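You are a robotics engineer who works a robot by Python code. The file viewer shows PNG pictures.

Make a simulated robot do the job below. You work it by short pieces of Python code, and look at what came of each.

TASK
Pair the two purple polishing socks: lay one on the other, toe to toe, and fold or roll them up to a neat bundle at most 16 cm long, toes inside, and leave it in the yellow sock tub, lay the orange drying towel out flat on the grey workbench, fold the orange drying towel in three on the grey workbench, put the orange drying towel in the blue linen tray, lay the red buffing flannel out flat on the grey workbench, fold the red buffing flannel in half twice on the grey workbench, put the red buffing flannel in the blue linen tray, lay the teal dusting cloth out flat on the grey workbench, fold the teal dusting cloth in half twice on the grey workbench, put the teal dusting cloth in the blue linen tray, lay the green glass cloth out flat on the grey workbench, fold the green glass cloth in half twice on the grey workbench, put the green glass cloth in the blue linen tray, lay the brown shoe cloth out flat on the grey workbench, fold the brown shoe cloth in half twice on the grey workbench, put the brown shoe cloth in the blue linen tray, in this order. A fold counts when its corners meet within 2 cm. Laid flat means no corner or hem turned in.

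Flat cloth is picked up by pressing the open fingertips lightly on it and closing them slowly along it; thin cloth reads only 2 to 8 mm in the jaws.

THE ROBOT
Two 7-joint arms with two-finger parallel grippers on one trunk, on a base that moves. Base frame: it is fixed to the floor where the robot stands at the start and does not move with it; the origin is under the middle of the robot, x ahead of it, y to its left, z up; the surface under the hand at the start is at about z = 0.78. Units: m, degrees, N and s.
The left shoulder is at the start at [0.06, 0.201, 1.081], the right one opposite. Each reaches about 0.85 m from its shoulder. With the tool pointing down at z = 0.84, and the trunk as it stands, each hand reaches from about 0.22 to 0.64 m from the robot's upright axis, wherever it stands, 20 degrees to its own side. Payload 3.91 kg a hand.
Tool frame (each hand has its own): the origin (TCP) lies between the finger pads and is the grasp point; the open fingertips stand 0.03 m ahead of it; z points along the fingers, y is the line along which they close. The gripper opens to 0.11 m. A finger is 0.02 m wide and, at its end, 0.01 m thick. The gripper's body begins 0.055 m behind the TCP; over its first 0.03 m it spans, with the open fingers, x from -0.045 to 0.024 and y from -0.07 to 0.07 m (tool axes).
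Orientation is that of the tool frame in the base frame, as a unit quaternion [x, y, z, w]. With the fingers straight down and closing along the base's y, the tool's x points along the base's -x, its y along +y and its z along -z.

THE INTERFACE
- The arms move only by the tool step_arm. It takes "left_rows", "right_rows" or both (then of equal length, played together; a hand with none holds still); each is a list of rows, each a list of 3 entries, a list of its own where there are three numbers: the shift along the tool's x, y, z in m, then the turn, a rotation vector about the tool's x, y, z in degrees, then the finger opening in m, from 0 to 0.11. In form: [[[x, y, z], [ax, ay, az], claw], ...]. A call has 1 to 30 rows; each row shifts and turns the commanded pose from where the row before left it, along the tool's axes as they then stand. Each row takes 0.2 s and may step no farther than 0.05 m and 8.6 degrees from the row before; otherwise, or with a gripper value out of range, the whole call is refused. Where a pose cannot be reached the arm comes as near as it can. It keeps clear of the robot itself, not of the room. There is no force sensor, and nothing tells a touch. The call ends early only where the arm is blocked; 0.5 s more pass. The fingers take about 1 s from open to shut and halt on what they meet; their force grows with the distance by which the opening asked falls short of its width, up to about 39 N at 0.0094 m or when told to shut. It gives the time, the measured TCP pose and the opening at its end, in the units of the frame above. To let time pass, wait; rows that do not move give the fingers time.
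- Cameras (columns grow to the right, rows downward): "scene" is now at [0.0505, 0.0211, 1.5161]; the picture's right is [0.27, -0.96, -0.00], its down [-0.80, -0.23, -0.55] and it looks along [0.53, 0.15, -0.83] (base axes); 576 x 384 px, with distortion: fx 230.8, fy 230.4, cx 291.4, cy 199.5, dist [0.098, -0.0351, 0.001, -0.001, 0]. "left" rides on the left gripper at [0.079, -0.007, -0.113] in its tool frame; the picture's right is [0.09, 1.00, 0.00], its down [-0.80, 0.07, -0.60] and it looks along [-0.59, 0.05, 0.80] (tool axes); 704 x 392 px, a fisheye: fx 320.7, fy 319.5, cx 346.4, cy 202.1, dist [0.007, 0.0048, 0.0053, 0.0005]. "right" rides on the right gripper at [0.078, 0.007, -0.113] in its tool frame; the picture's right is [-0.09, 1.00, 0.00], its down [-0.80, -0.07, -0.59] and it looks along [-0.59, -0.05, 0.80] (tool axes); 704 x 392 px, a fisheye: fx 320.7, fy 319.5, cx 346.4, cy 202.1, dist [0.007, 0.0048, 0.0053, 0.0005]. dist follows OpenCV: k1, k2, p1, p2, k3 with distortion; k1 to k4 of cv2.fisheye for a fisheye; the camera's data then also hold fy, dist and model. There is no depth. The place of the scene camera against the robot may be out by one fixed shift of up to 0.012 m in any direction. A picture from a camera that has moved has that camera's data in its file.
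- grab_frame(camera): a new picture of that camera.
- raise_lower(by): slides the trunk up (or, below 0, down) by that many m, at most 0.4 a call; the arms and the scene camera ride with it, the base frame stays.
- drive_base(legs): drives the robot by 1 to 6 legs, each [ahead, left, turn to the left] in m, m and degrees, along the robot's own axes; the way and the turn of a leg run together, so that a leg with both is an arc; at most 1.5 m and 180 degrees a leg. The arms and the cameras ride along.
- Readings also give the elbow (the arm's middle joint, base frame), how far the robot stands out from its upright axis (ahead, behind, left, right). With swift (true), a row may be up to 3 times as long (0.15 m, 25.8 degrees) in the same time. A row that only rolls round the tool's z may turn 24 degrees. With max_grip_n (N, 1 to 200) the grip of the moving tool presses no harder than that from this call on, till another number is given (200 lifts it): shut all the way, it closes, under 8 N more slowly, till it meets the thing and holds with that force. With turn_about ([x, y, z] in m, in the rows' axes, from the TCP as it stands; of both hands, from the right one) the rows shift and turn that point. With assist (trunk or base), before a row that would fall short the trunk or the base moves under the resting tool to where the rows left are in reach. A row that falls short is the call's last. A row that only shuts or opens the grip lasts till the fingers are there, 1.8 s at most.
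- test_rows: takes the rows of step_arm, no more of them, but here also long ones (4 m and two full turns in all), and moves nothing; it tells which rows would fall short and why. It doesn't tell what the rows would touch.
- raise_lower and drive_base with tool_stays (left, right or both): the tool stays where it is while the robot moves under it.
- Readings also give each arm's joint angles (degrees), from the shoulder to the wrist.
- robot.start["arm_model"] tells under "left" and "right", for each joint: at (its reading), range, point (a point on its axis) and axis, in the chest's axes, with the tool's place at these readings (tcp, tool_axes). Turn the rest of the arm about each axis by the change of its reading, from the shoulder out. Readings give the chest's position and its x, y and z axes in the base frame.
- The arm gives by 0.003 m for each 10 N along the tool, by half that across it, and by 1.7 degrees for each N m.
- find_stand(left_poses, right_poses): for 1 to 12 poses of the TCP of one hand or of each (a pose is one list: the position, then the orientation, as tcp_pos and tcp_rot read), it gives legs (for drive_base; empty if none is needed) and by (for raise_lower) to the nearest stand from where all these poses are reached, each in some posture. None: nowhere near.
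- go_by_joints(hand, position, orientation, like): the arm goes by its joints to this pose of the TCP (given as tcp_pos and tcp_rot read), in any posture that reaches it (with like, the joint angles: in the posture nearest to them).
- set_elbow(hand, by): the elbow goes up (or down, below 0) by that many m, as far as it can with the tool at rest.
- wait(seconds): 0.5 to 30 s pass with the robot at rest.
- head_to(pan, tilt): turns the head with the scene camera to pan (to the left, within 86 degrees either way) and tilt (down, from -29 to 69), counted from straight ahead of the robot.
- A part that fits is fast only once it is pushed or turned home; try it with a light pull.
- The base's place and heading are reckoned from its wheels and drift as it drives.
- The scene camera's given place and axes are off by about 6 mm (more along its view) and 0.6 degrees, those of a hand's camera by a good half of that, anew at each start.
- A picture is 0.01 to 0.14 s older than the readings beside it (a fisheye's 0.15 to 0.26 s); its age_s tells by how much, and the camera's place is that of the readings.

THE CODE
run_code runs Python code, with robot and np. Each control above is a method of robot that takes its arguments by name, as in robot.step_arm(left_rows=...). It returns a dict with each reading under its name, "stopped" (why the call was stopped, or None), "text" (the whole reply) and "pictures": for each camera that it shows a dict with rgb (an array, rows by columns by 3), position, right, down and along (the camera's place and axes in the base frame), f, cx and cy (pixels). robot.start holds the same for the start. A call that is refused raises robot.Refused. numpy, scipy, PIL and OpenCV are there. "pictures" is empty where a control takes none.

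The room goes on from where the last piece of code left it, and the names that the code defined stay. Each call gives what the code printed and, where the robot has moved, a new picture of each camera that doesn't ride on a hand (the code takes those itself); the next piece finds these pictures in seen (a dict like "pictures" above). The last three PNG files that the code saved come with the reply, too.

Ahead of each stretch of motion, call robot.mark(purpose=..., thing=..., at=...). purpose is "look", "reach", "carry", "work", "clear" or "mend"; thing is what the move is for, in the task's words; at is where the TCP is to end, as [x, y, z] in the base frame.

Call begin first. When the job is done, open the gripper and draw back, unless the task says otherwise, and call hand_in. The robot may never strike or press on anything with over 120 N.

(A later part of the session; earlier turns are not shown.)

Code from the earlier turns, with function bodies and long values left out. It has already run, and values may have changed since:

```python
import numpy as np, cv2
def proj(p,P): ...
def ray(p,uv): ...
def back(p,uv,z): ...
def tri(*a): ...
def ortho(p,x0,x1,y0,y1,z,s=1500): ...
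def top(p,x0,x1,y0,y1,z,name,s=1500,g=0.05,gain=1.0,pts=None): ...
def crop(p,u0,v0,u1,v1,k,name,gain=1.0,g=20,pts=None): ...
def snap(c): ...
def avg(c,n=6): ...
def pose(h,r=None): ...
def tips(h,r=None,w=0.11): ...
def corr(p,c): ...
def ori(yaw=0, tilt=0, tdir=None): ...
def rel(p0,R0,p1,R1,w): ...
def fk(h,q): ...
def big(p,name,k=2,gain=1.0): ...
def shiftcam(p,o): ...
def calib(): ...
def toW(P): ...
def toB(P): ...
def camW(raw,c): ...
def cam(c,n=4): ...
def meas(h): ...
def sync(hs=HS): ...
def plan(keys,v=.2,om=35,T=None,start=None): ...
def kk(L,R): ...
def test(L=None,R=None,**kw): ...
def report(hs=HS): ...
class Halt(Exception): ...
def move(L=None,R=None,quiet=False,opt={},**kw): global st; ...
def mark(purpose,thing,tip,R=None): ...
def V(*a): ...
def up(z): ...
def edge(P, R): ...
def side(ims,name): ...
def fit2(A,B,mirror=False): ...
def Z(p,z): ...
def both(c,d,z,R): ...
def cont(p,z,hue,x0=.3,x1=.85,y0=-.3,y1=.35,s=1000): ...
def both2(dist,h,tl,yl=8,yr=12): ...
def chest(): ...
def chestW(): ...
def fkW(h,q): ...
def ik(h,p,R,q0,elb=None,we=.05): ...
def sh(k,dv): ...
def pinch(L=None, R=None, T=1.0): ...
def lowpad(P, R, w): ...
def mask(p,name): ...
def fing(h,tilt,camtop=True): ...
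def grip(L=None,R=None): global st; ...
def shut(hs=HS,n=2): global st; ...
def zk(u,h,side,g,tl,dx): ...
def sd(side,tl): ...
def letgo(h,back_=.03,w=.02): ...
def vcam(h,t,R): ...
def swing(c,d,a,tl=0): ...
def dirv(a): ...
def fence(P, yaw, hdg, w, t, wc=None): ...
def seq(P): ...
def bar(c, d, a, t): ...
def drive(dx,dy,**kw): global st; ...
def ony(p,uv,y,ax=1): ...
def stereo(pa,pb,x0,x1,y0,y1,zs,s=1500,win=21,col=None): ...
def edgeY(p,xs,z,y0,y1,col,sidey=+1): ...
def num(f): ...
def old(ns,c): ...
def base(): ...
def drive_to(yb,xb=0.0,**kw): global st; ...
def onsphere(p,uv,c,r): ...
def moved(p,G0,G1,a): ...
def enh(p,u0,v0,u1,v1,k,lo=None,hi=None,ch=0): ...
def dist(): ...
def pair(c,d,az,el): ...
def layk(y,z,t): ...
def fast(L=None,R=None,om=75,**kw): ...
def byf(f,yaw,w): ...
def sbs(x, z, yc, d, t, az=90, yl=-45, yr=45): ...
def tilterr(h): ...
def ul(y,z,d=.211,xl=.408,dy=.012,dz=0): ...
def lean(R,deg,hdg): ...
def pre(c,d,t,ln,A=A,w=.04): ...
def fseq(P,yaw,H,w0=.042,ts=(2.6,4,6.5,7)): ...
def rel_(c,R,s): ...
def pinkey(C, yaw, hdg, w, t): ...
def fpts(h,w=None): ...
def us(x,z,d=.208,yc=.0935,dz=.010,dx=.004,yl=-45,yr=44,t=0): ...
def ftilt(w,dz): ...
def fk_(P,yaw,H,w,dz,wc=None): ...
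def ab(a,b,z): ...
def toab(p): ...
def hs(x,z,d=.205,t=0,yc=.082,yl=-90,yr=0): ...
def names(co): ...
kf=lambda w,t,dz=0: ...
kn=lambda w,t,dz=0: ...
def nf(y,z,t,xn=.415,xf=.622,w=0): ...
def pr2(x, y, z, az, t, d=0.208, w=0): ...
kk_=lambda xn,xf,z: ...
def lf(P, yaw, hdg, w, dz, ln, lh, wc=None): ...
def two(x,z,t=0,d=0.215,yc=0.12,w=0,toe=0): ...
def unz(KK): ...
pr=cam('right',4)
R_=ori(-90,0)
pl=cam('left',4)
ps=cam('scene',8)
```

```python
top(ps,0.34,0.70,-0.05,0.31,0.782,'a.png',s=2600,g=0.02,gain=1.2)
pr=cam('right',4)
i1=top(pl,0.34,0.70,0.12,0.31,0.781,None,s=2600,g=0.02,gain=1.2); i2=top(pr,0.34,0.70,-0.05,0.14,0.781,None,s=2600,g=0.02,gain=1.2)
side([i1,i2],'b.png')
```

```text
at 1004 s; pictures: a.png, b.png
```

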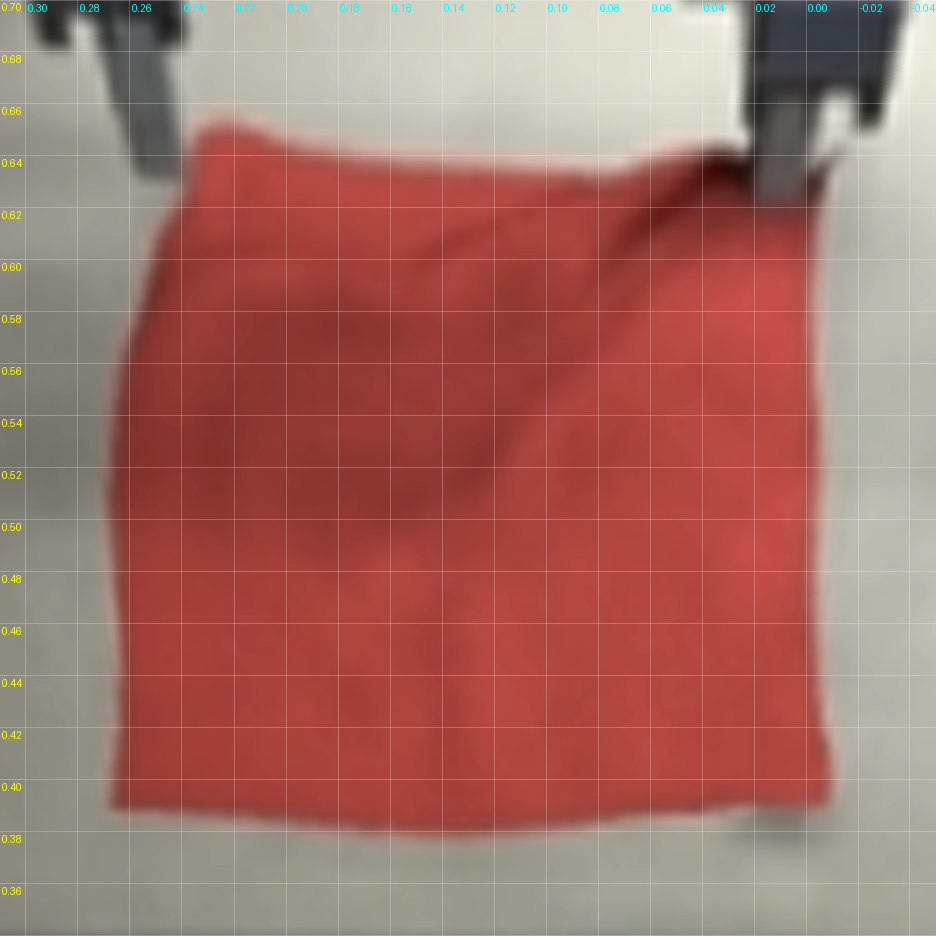

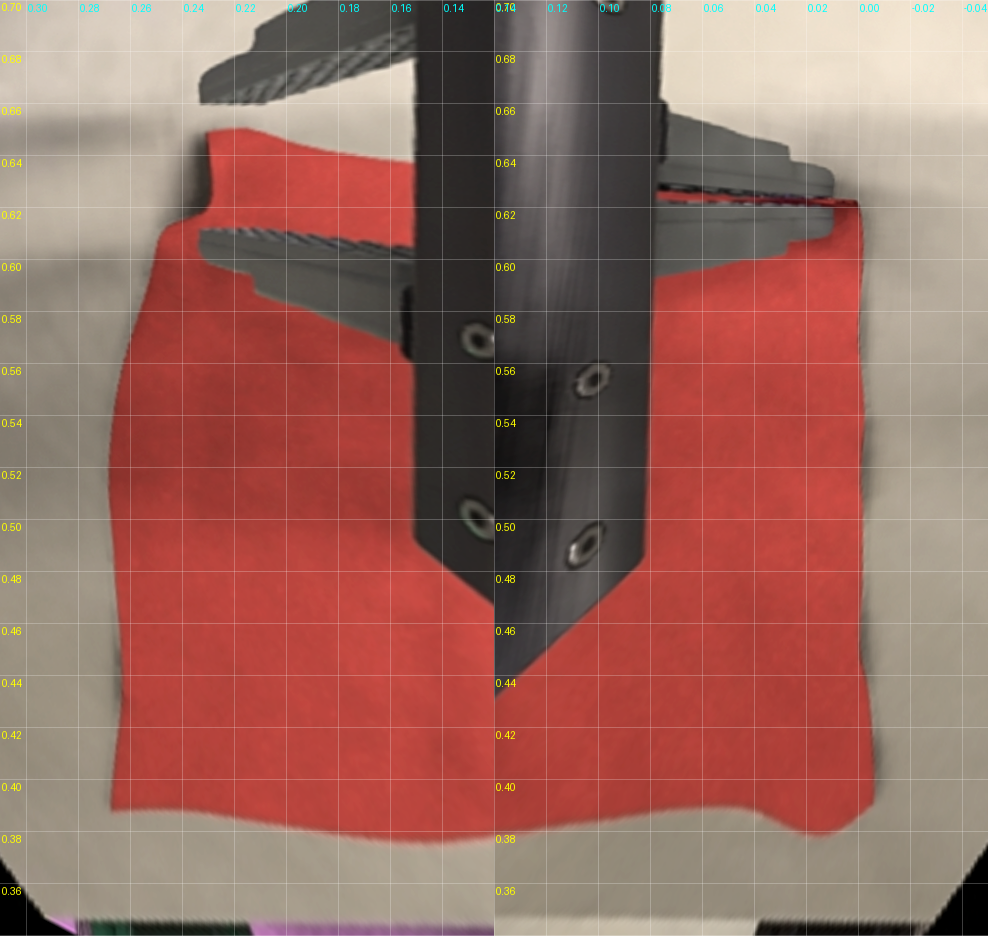

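```python
def fen(P,yaw,H,w,roll=5,dz=0,R=None):
    R=ori(yaw,roll,H) if R is None else R
    y=R.as_matrix()[:,1]; y=y if y@dirv(H)>0 else -y
    return (np.array(P)+V(0,0,dz)-y*w/2,R,w)
PL=V(0.6215,0.208,0.7785)
k=fen(PL,-86,184,0.033)
print(k[0])
move([(k[0]+V(0,0.008,0.02),k[1],0.033),k],None,v=0.07,quiet=True)
move([fen(PL,-86,184,0.018),fen(PL,-86,184,0,dz=0.001)],None,T=[0.6,0.8])
pl=cam('left',4); crop(pl,270,80,420,200,7,'a.png',gain=1.5)
```

```text
[0.6379 0.2091 0.7771]
t 1007.7 rows 9
left tip [0.6223 0.2079 0.7807] err mm [ 0.8 -0.1  1.2] deg 0.4 w 0.0017 q [0.6, 78.2, 23.1, 48.0, -44.9, 70.2, -57.7] elb [0.39 0.35 1.14]
at 1008 s; pictures: scene, a.png
```

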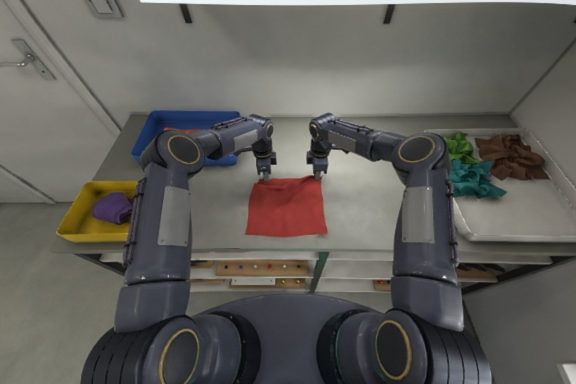

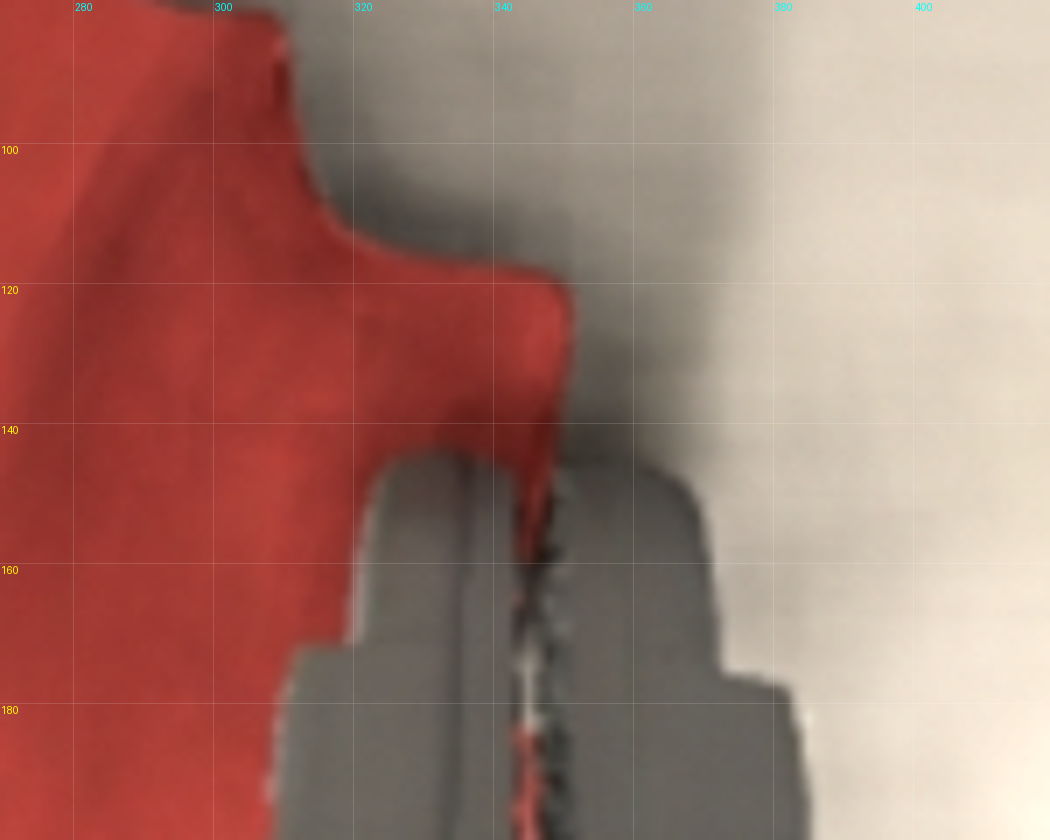

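```python
KK=[two(0.612,0.812,4,0.198,0.113),two(0.572,0.85,14,0.203,0.117),two(0.52,0.862,24,0.205,0.12),two(0.465,0.842,32,0.205,0.12,toe=4),two(0.425,0.812,37,0.205,0.12,toe=6),two(0.416,0.80,38,0.205,0.12,toe=6)]
KL,KR=unz(KK)
if test(KL,KR,v=0.12):
    mark('work','red buffing flannel',V(0.416,0.12,0.80),ori(-90,38,0)); move(KL,KR,v=0.12)
ps=cam('scene',8); top(ps,0.32,0.62,-0.06,0.32,0.785,'a.png',s=2600,g=0.02,gain=1.2)
pl=cam('left',4); big(pl,'b.png',2)
pr=cam('right',4); big(pr,'c.png',2)
```

```text
test 13 every row is in reach
t 1010.8 rows 13
left tip [0.4142 0.2217 0.7992] err mm [-1.8 -0.8 -0.8] deg 0.2 w 0.0017 q [4.6, 58.0, 14.2, 136.5, -155.0, 56.7, 57.8] elb [0.34 0.4  1.24]
right tip [0.4152 0.0183 0.8004] err mm [-0.8  0.8  0.4] deg 0.3 w 0.0022 q [18.0, 61.7, 27.4, 136.5, -151.3, 62.2, 43.6] elb [ 0.34 -0.22  1.2 ]
at 1011 s; pictures: scene, a.png, b.png, c.png
```

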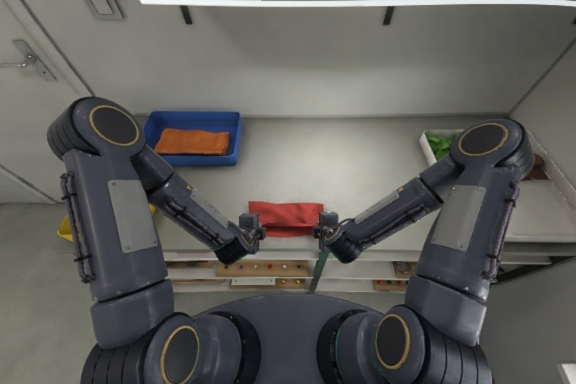

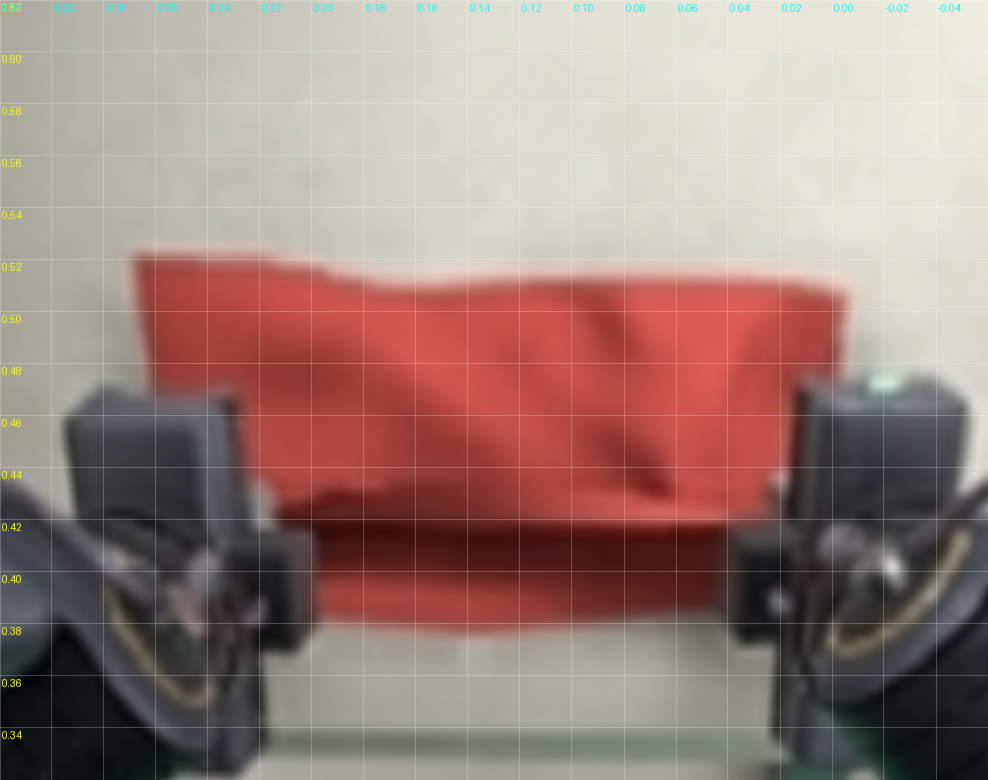

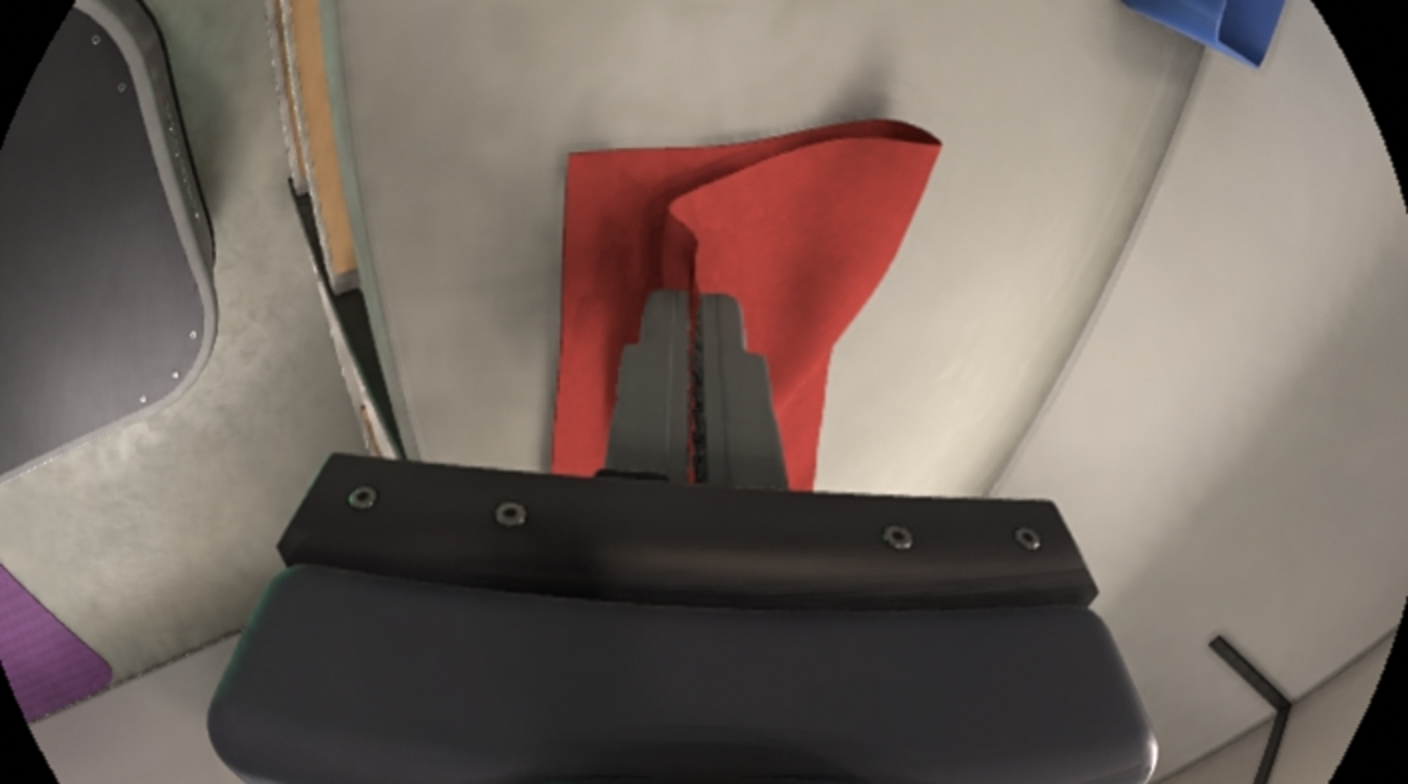

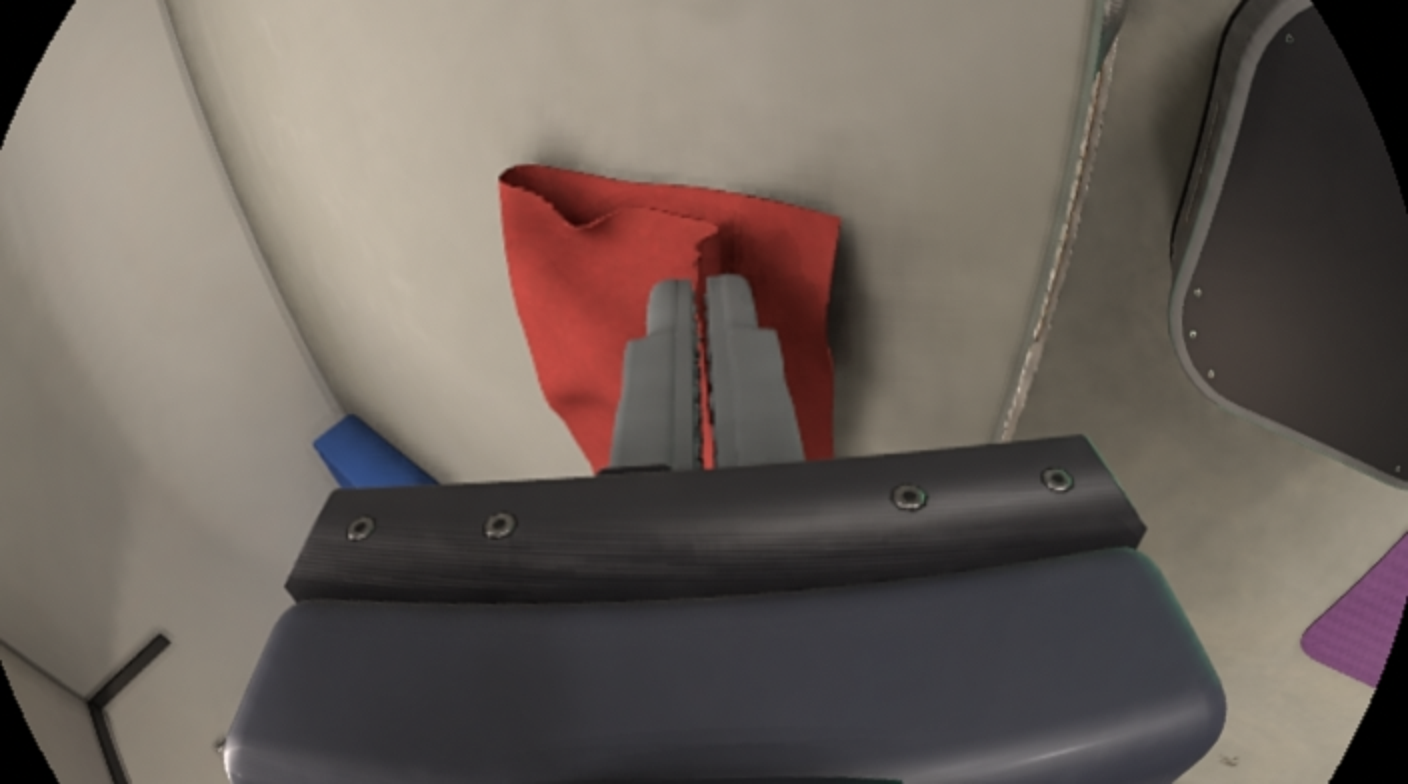

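```python
crop(pl,270,45,485,190,5,'a.png',gain=1.4)
crop(pr,235,65,435,190,5,'b.png',gain=1.4)
print('L crease',tri((pl,(470.5,72.5)),(ps,(248.5,201))))
print('R crease',tri((pr,(250,89)),(ps,(323.5,204))))
print('L corner',back(pl,(285,77),0.781),'R corner',back(pr,(419.5,108.5),0.783))
for uv in [(443,60),(455,62)]: print(back(pl,uv,0.781))
for uv in [(262,82.5),(255,84)]: print(back(pr,uv,0.781))
crop(ps,235,190,335,250,10,'c.png',gain=1.3)
```

```text
L crease (array([0.5105, 0.2641, 0.8008]), [0.0006, 0.0006])
R crease (array([ 0.4979, -0.0041,  0.7965]), [0.0006, 0.0006])
L corner [0.3892 0.2689 0.781 ] R corner [ 0.3868 -0.007   0.783 ]
[0.506 0.266 0.781]
[0.5216 0.2636 0.781 ]
[ 0.5043 -0.0011  0.781 ]
[0.513  0.0011 0.781 ]
at 1011 s; pictures: a.png, b.png, c.png
```

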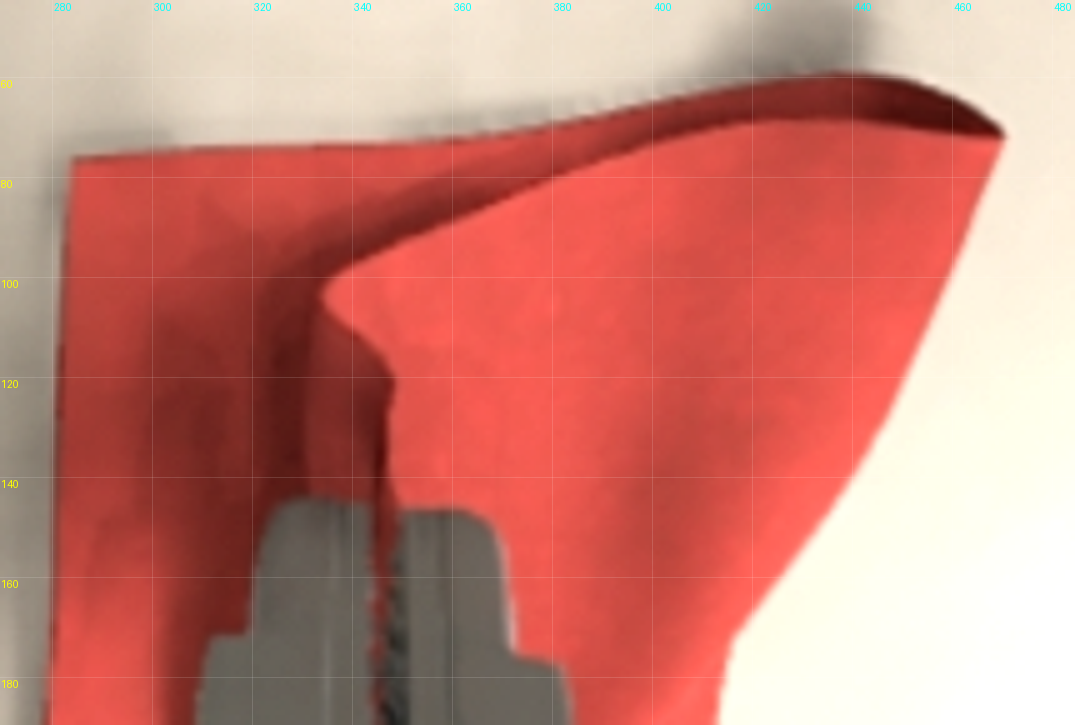

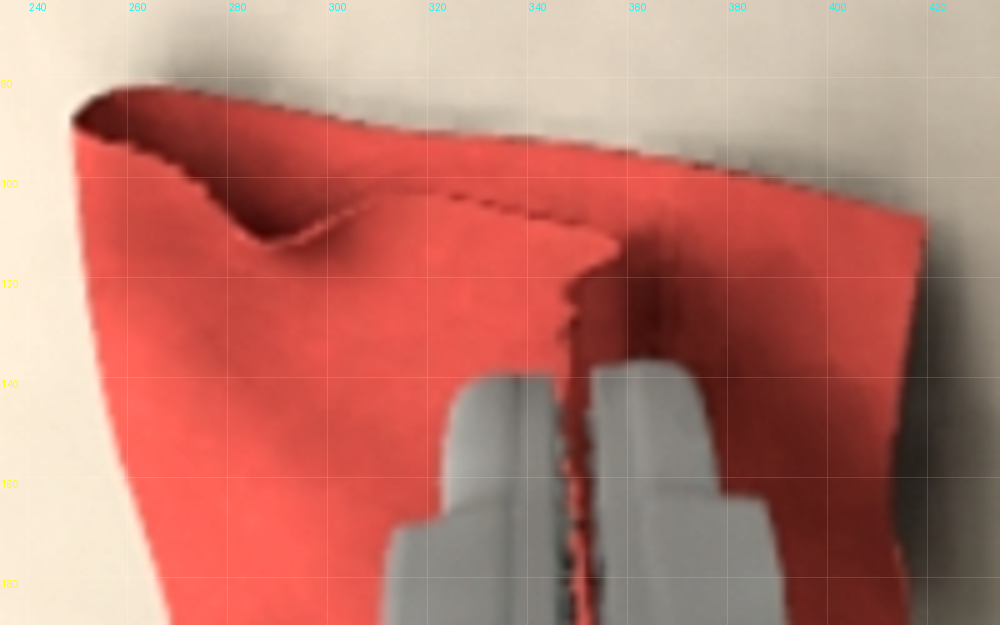

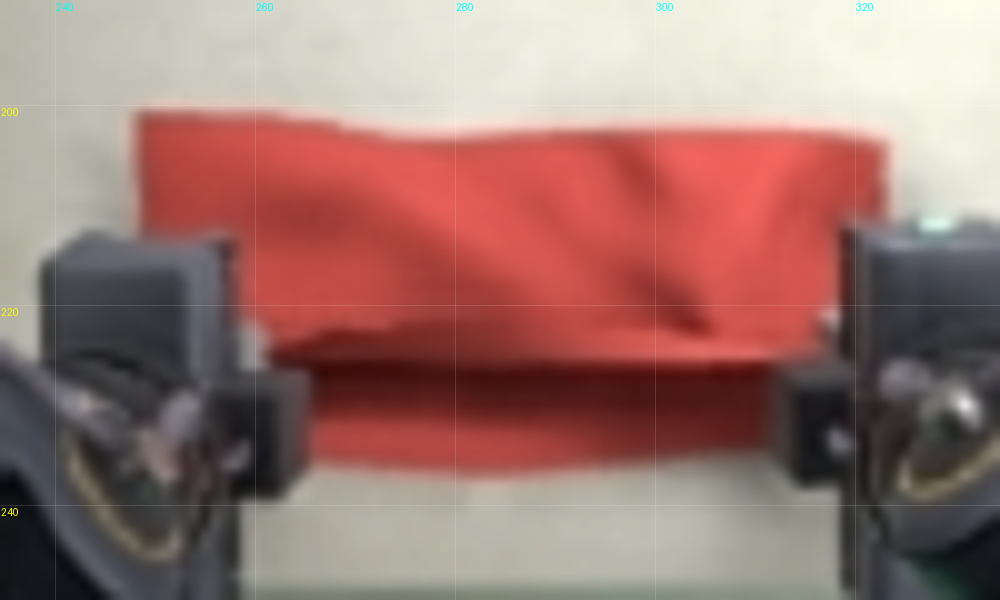

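```python
KK=[two(0.445,0.83,33,0.205,0.122,toe=6),two(0.49,0.85,25,0.205,0.124,toe=4),two(0.505,0.845,22,0.205,0.125,toe=4)]
KK2=[two(0.475,0.825,27,0.206,0.126,toe=4),two(0.448,0.805,33,0.207,0.127,toe=6),two(0.430,0.797,35,0.207,0.127,toe=6)]
KL,KR=unz(KK+KK2)
if test(KL,KR,v=0.09): move(KL,KR,v=0.09)
ps=cam('scene',8); crop(ps,235,190,335,250,10,'c.png',gain=1.3)
pl=cam('left',4); crop(pl,250,45,485,190,5,'a.png',gain=1.4)
pr=cam('right',4); crop(pr,225,65,455,190,5,'b.png',gain=1.4)
```

```text
test 13 every row is in reach
t 1014.0 rows 13
left tip [0.4278 0.2315 0.7959] err mm [-2.2  1.  -1.1] deg 0.3 w 0.0017 q [3.3, 54.5, 11.0, 133.1, -153.4, 46.7, 56.5] elb [0.33 0.4  1.26]
right tip [0.4285 0.0241 0.7973] err mm [-1.5  0.6  0.3] deg 0.6 w 0.0022 q [14.7, 59.4, 26.2, 132.3, -145.0, 54.5, 41.6] elb [ 0.34 -0.21  1.22]
at 1014 s; pictures: scene, c.png, a.png, b.png
```

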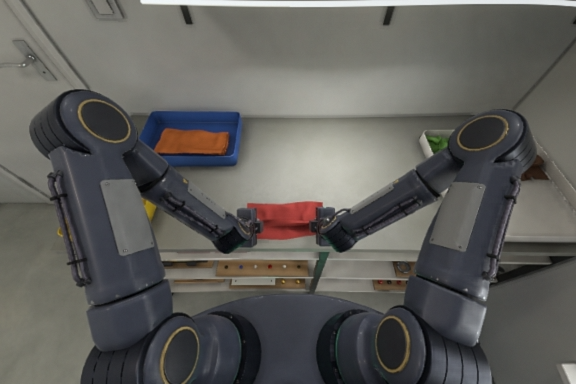

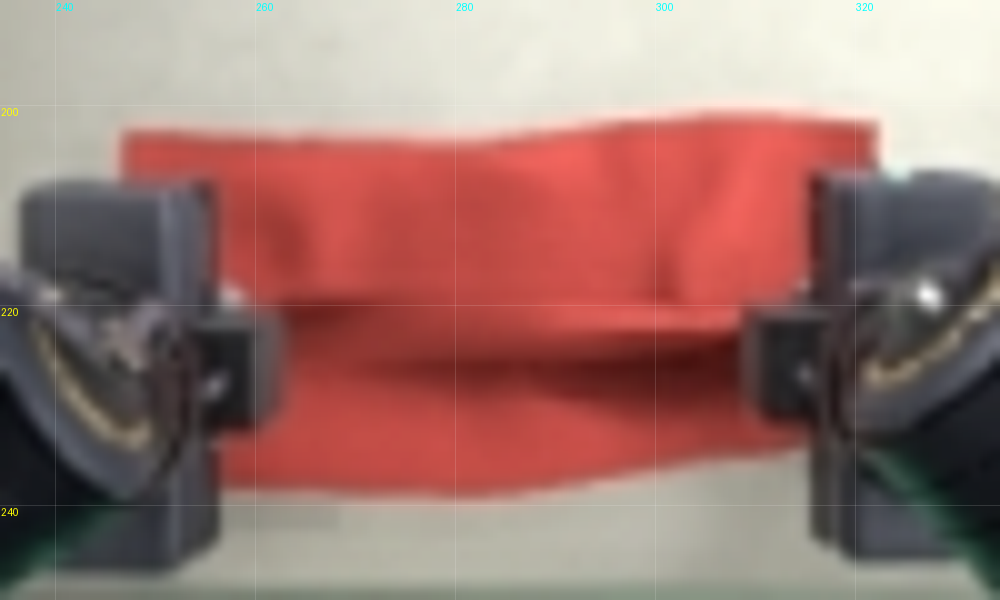

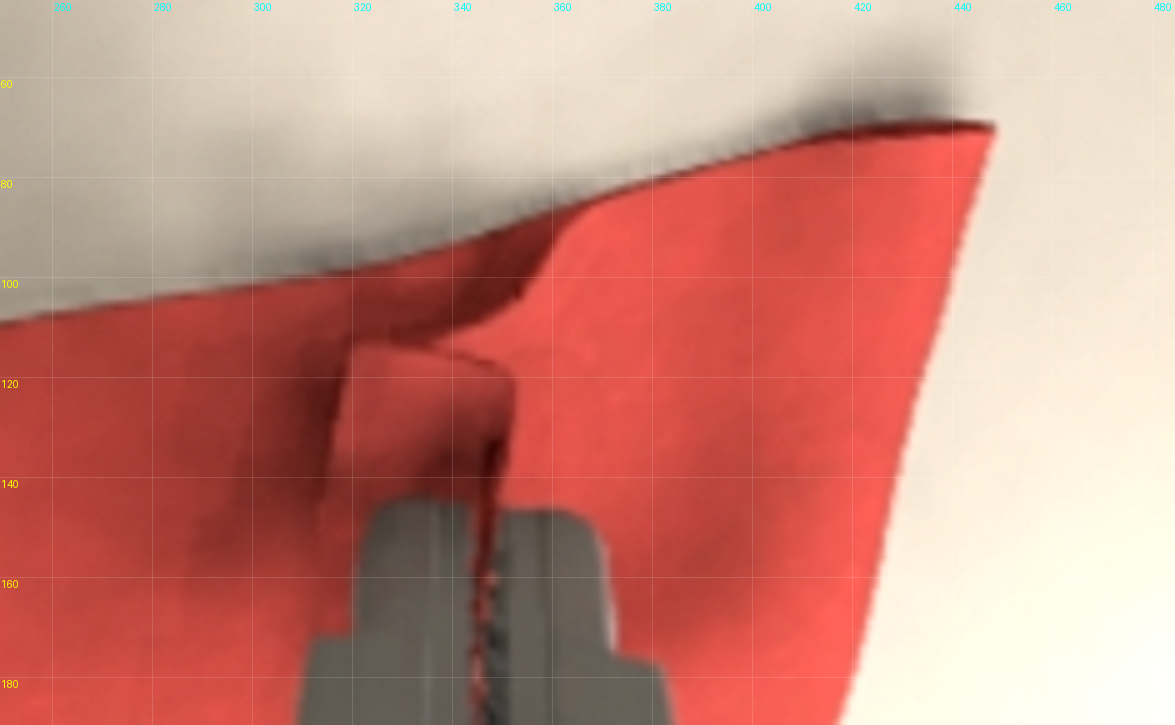

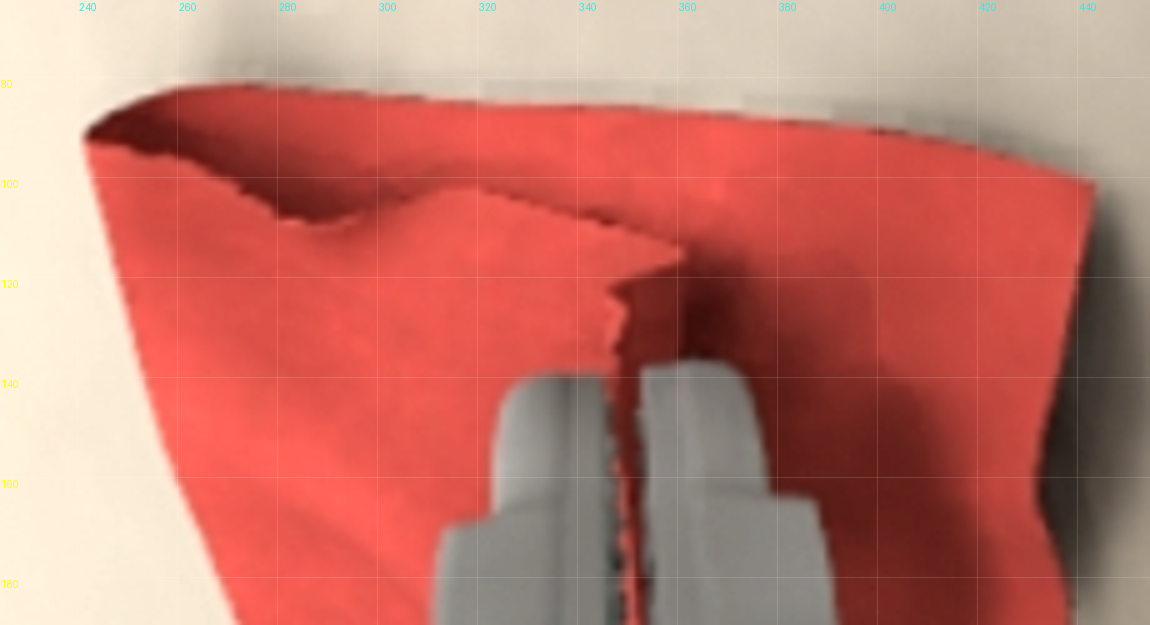

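```python
print('L crease',tri((pl,(448.5,70)),(ps,(247,202.7))))
print('R crease',tri((pr,(241.5,92)),(ps,(322.3,202))))
print('R corner',back(pr,(443.5,101.5),0.783))
i1=top(pl,0.34,0.56,0.16,0.30,0.783,None,s=4000,g=0.02,gain=1.3); i2=top(pr,0.34,0.56,-0.04,0.10,0.783,None,s=4000,g=0.02,gain=1.3)
side([i1,i2],'a.png'); big(pl,'b.png',2)
```

```text
L crease (array([0.5113, 0.2707, 0.786 ]), [0.0011, 0.0011])
R crease (array([0.5039, 0.0005, 0.7993]), [0.0014, 0.0014])
R corner [ 0.3863 -0.0059  0.783 ]
at 1014 s; pictures: a.png, b.png
```

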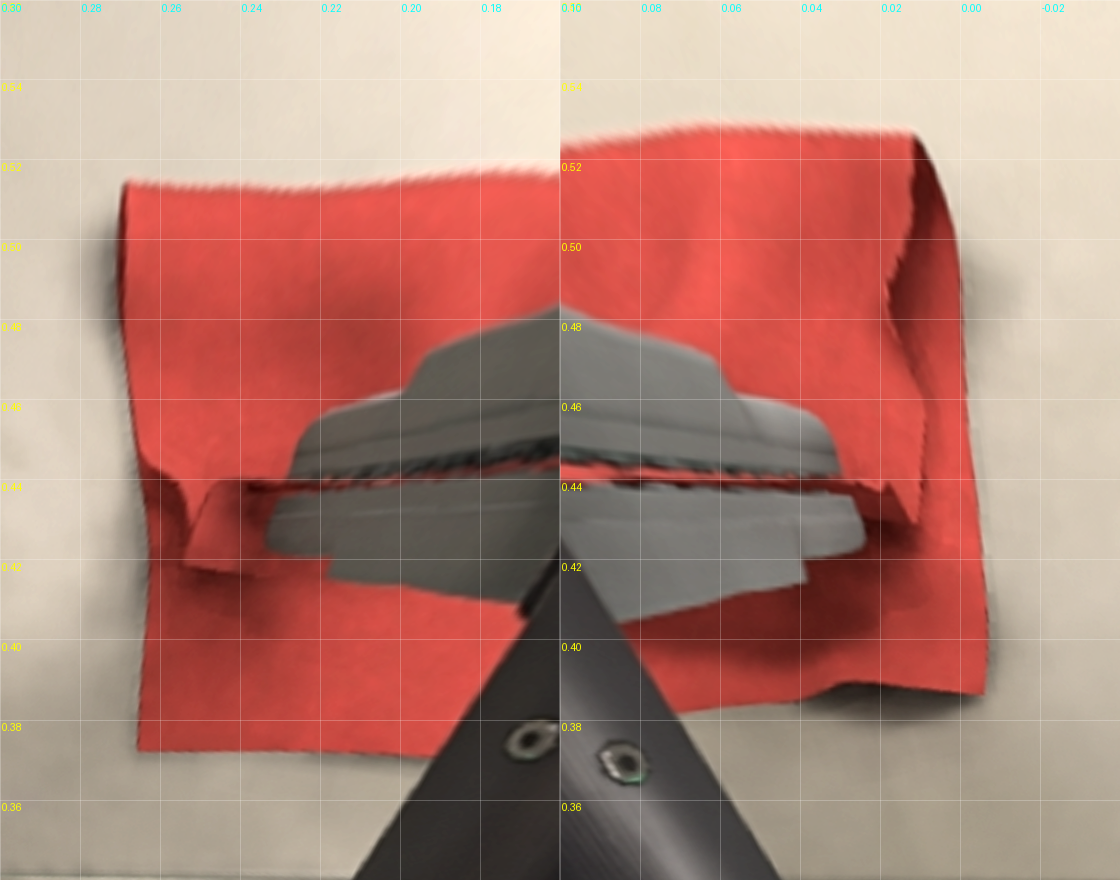

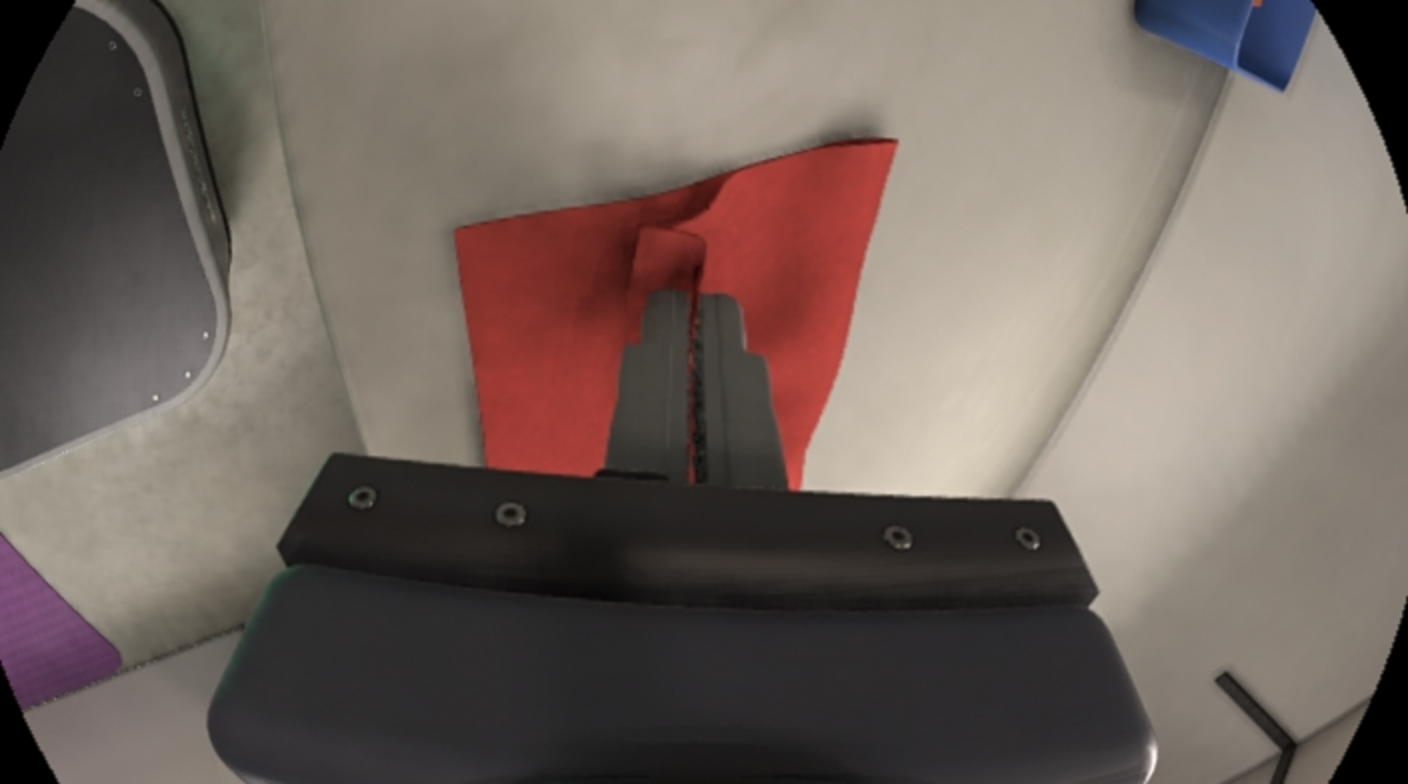

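```python
def tw2(xl,xr,z,t,w=0,yl=0.2315,yr=0.022,toe=5):
    a=two(xl,z,t,w=w,toe=toe)[0]; b=two(xr,z,t,w=w,toe=toe)[1]
    return (V(xl,yl,z),a[1],w),(V(xr,yr,z),b[1],w)
KL,KR=unz([tw2(0.409,0.414,0.794,27)])
KL2,KR2=unz([tw2(0.400,0.405,0.7945,17,0.016),tw2(0.392,0.397,0.795,8,0.032)])
if test(KL+KL2,KR+KR2,v=0.06):
    move(KL,KR,v=0.05,quiet=True); move(KL2,KR2,T=[0.5,0.5])
ps=cam('scene',8); crop(ps,235,190,335,250,10,'c.png',gain=1.3)
pl=cam('left',4); crop(pl,250,45,495,190,5,'a.png',gain=1.4)
pr=cam('right',4); crop(pr,205,45,455,190,5,'b.png',gain=1.4)
```

```text
test 6 every row is in reach
t 1017.3 rows 7
left tip [0.3903 0.2321 0.7937] err mm [-1.7  0.6 -1.3] deg 0.1 w 0.0319 q [-41.9, 55.6, -38.7, 123.3, -107.3, -15.0, 34.7] elb [0.27 0.21 1.32]
right tip [0.3967 0.0205 0.7944] err mm [-0.3 -1.5 -0.6] deg 0.2 w 0.0323 q [7.5, 50.0, 21.7, 121.7, -85.2, 32.3, -3.5] elb [ 0.32 -0.19  1.27]
at 1017 s; pictures: scene, c.png, a.png, b.png
```

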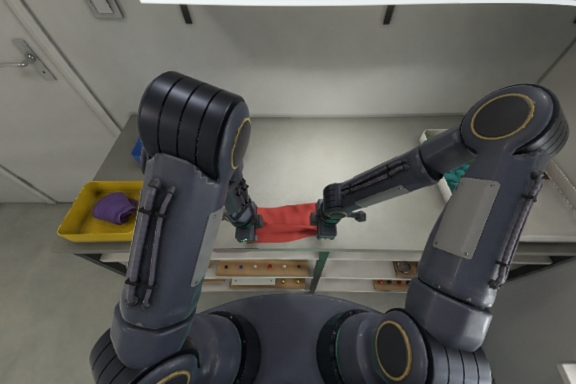

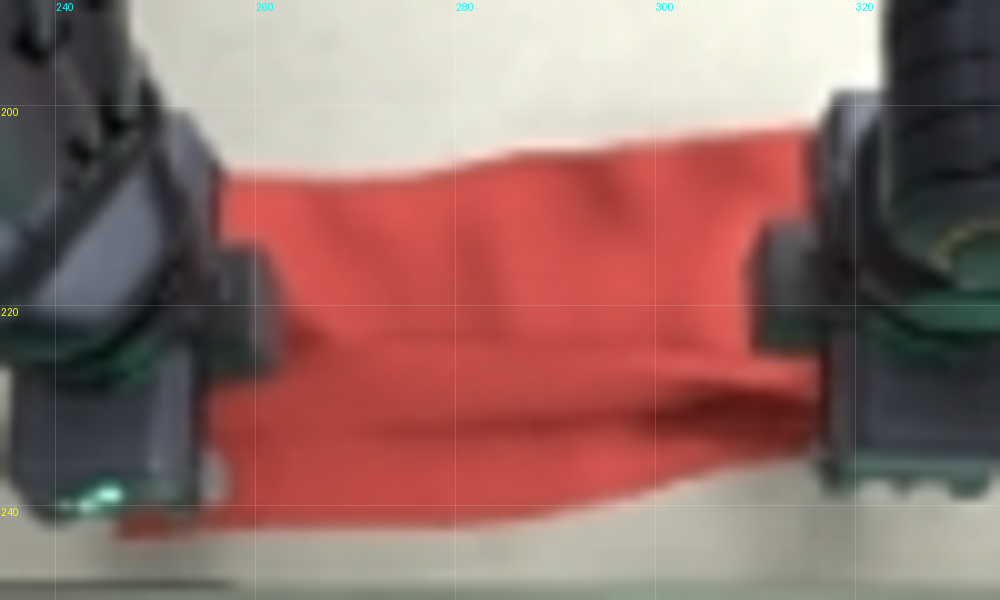

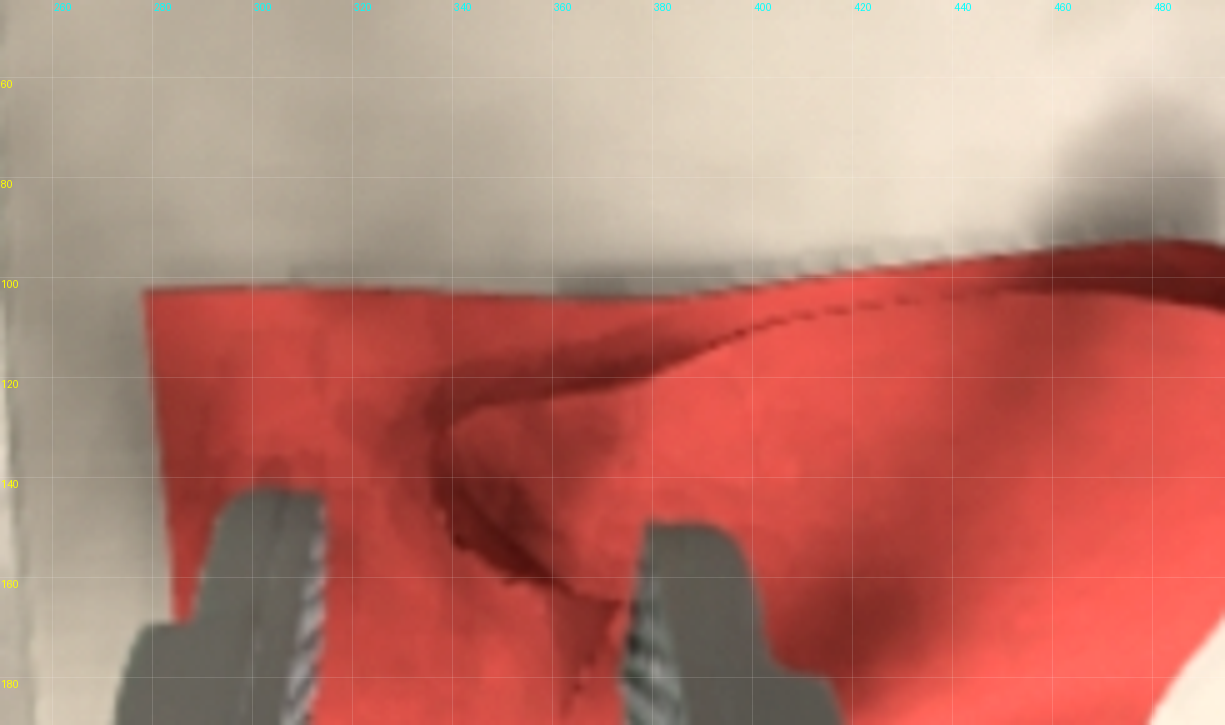

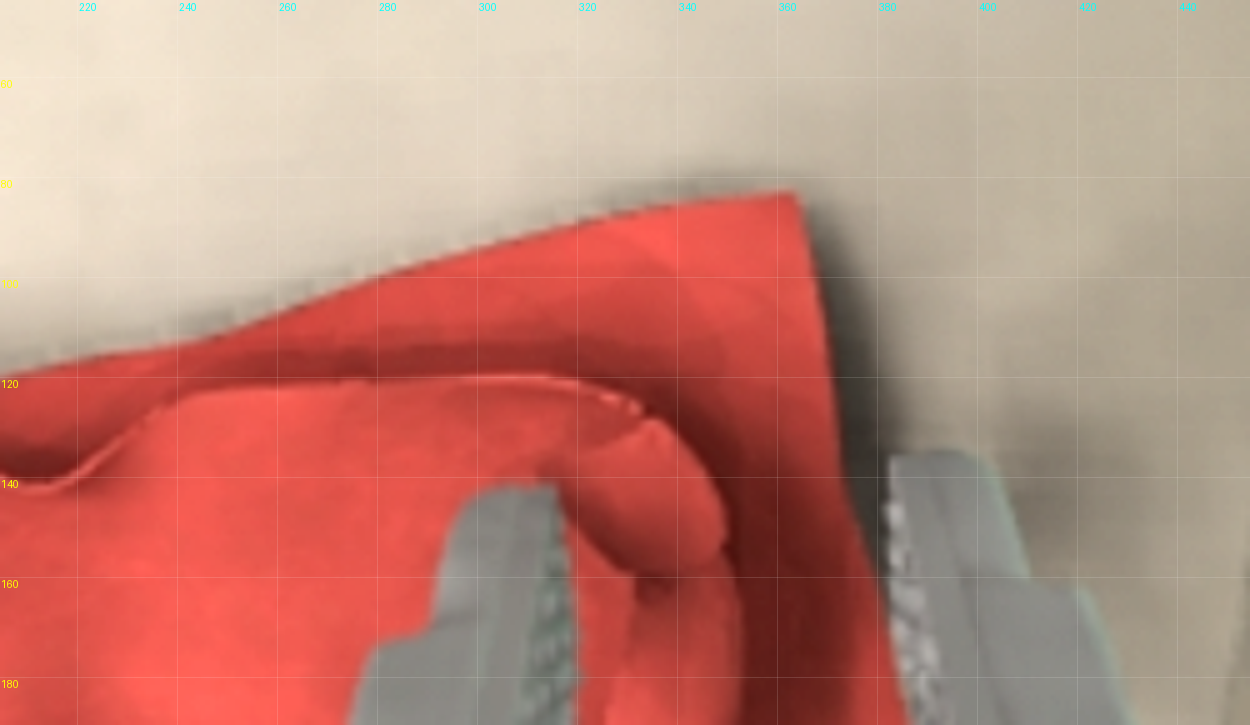

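```python
i1=top(pl,0.33,0.55,0.16,0.30,0.783,None,s=4000,g=0.02,gain=1.3); i2=top(pr,0.33,0.55,-0.04,0.10,0.783,None,s=4000,g=0.02,gain=1.3)
side([i1,i2],'a.png'); crop(pl,230,70,560,245,4,'b.png',gain=1.5); crop(pr,150,60,480,235,4,'c.png',gain=1.5)
```

```text
at 1017 s; pictures: a.png, b.png, c.png
```

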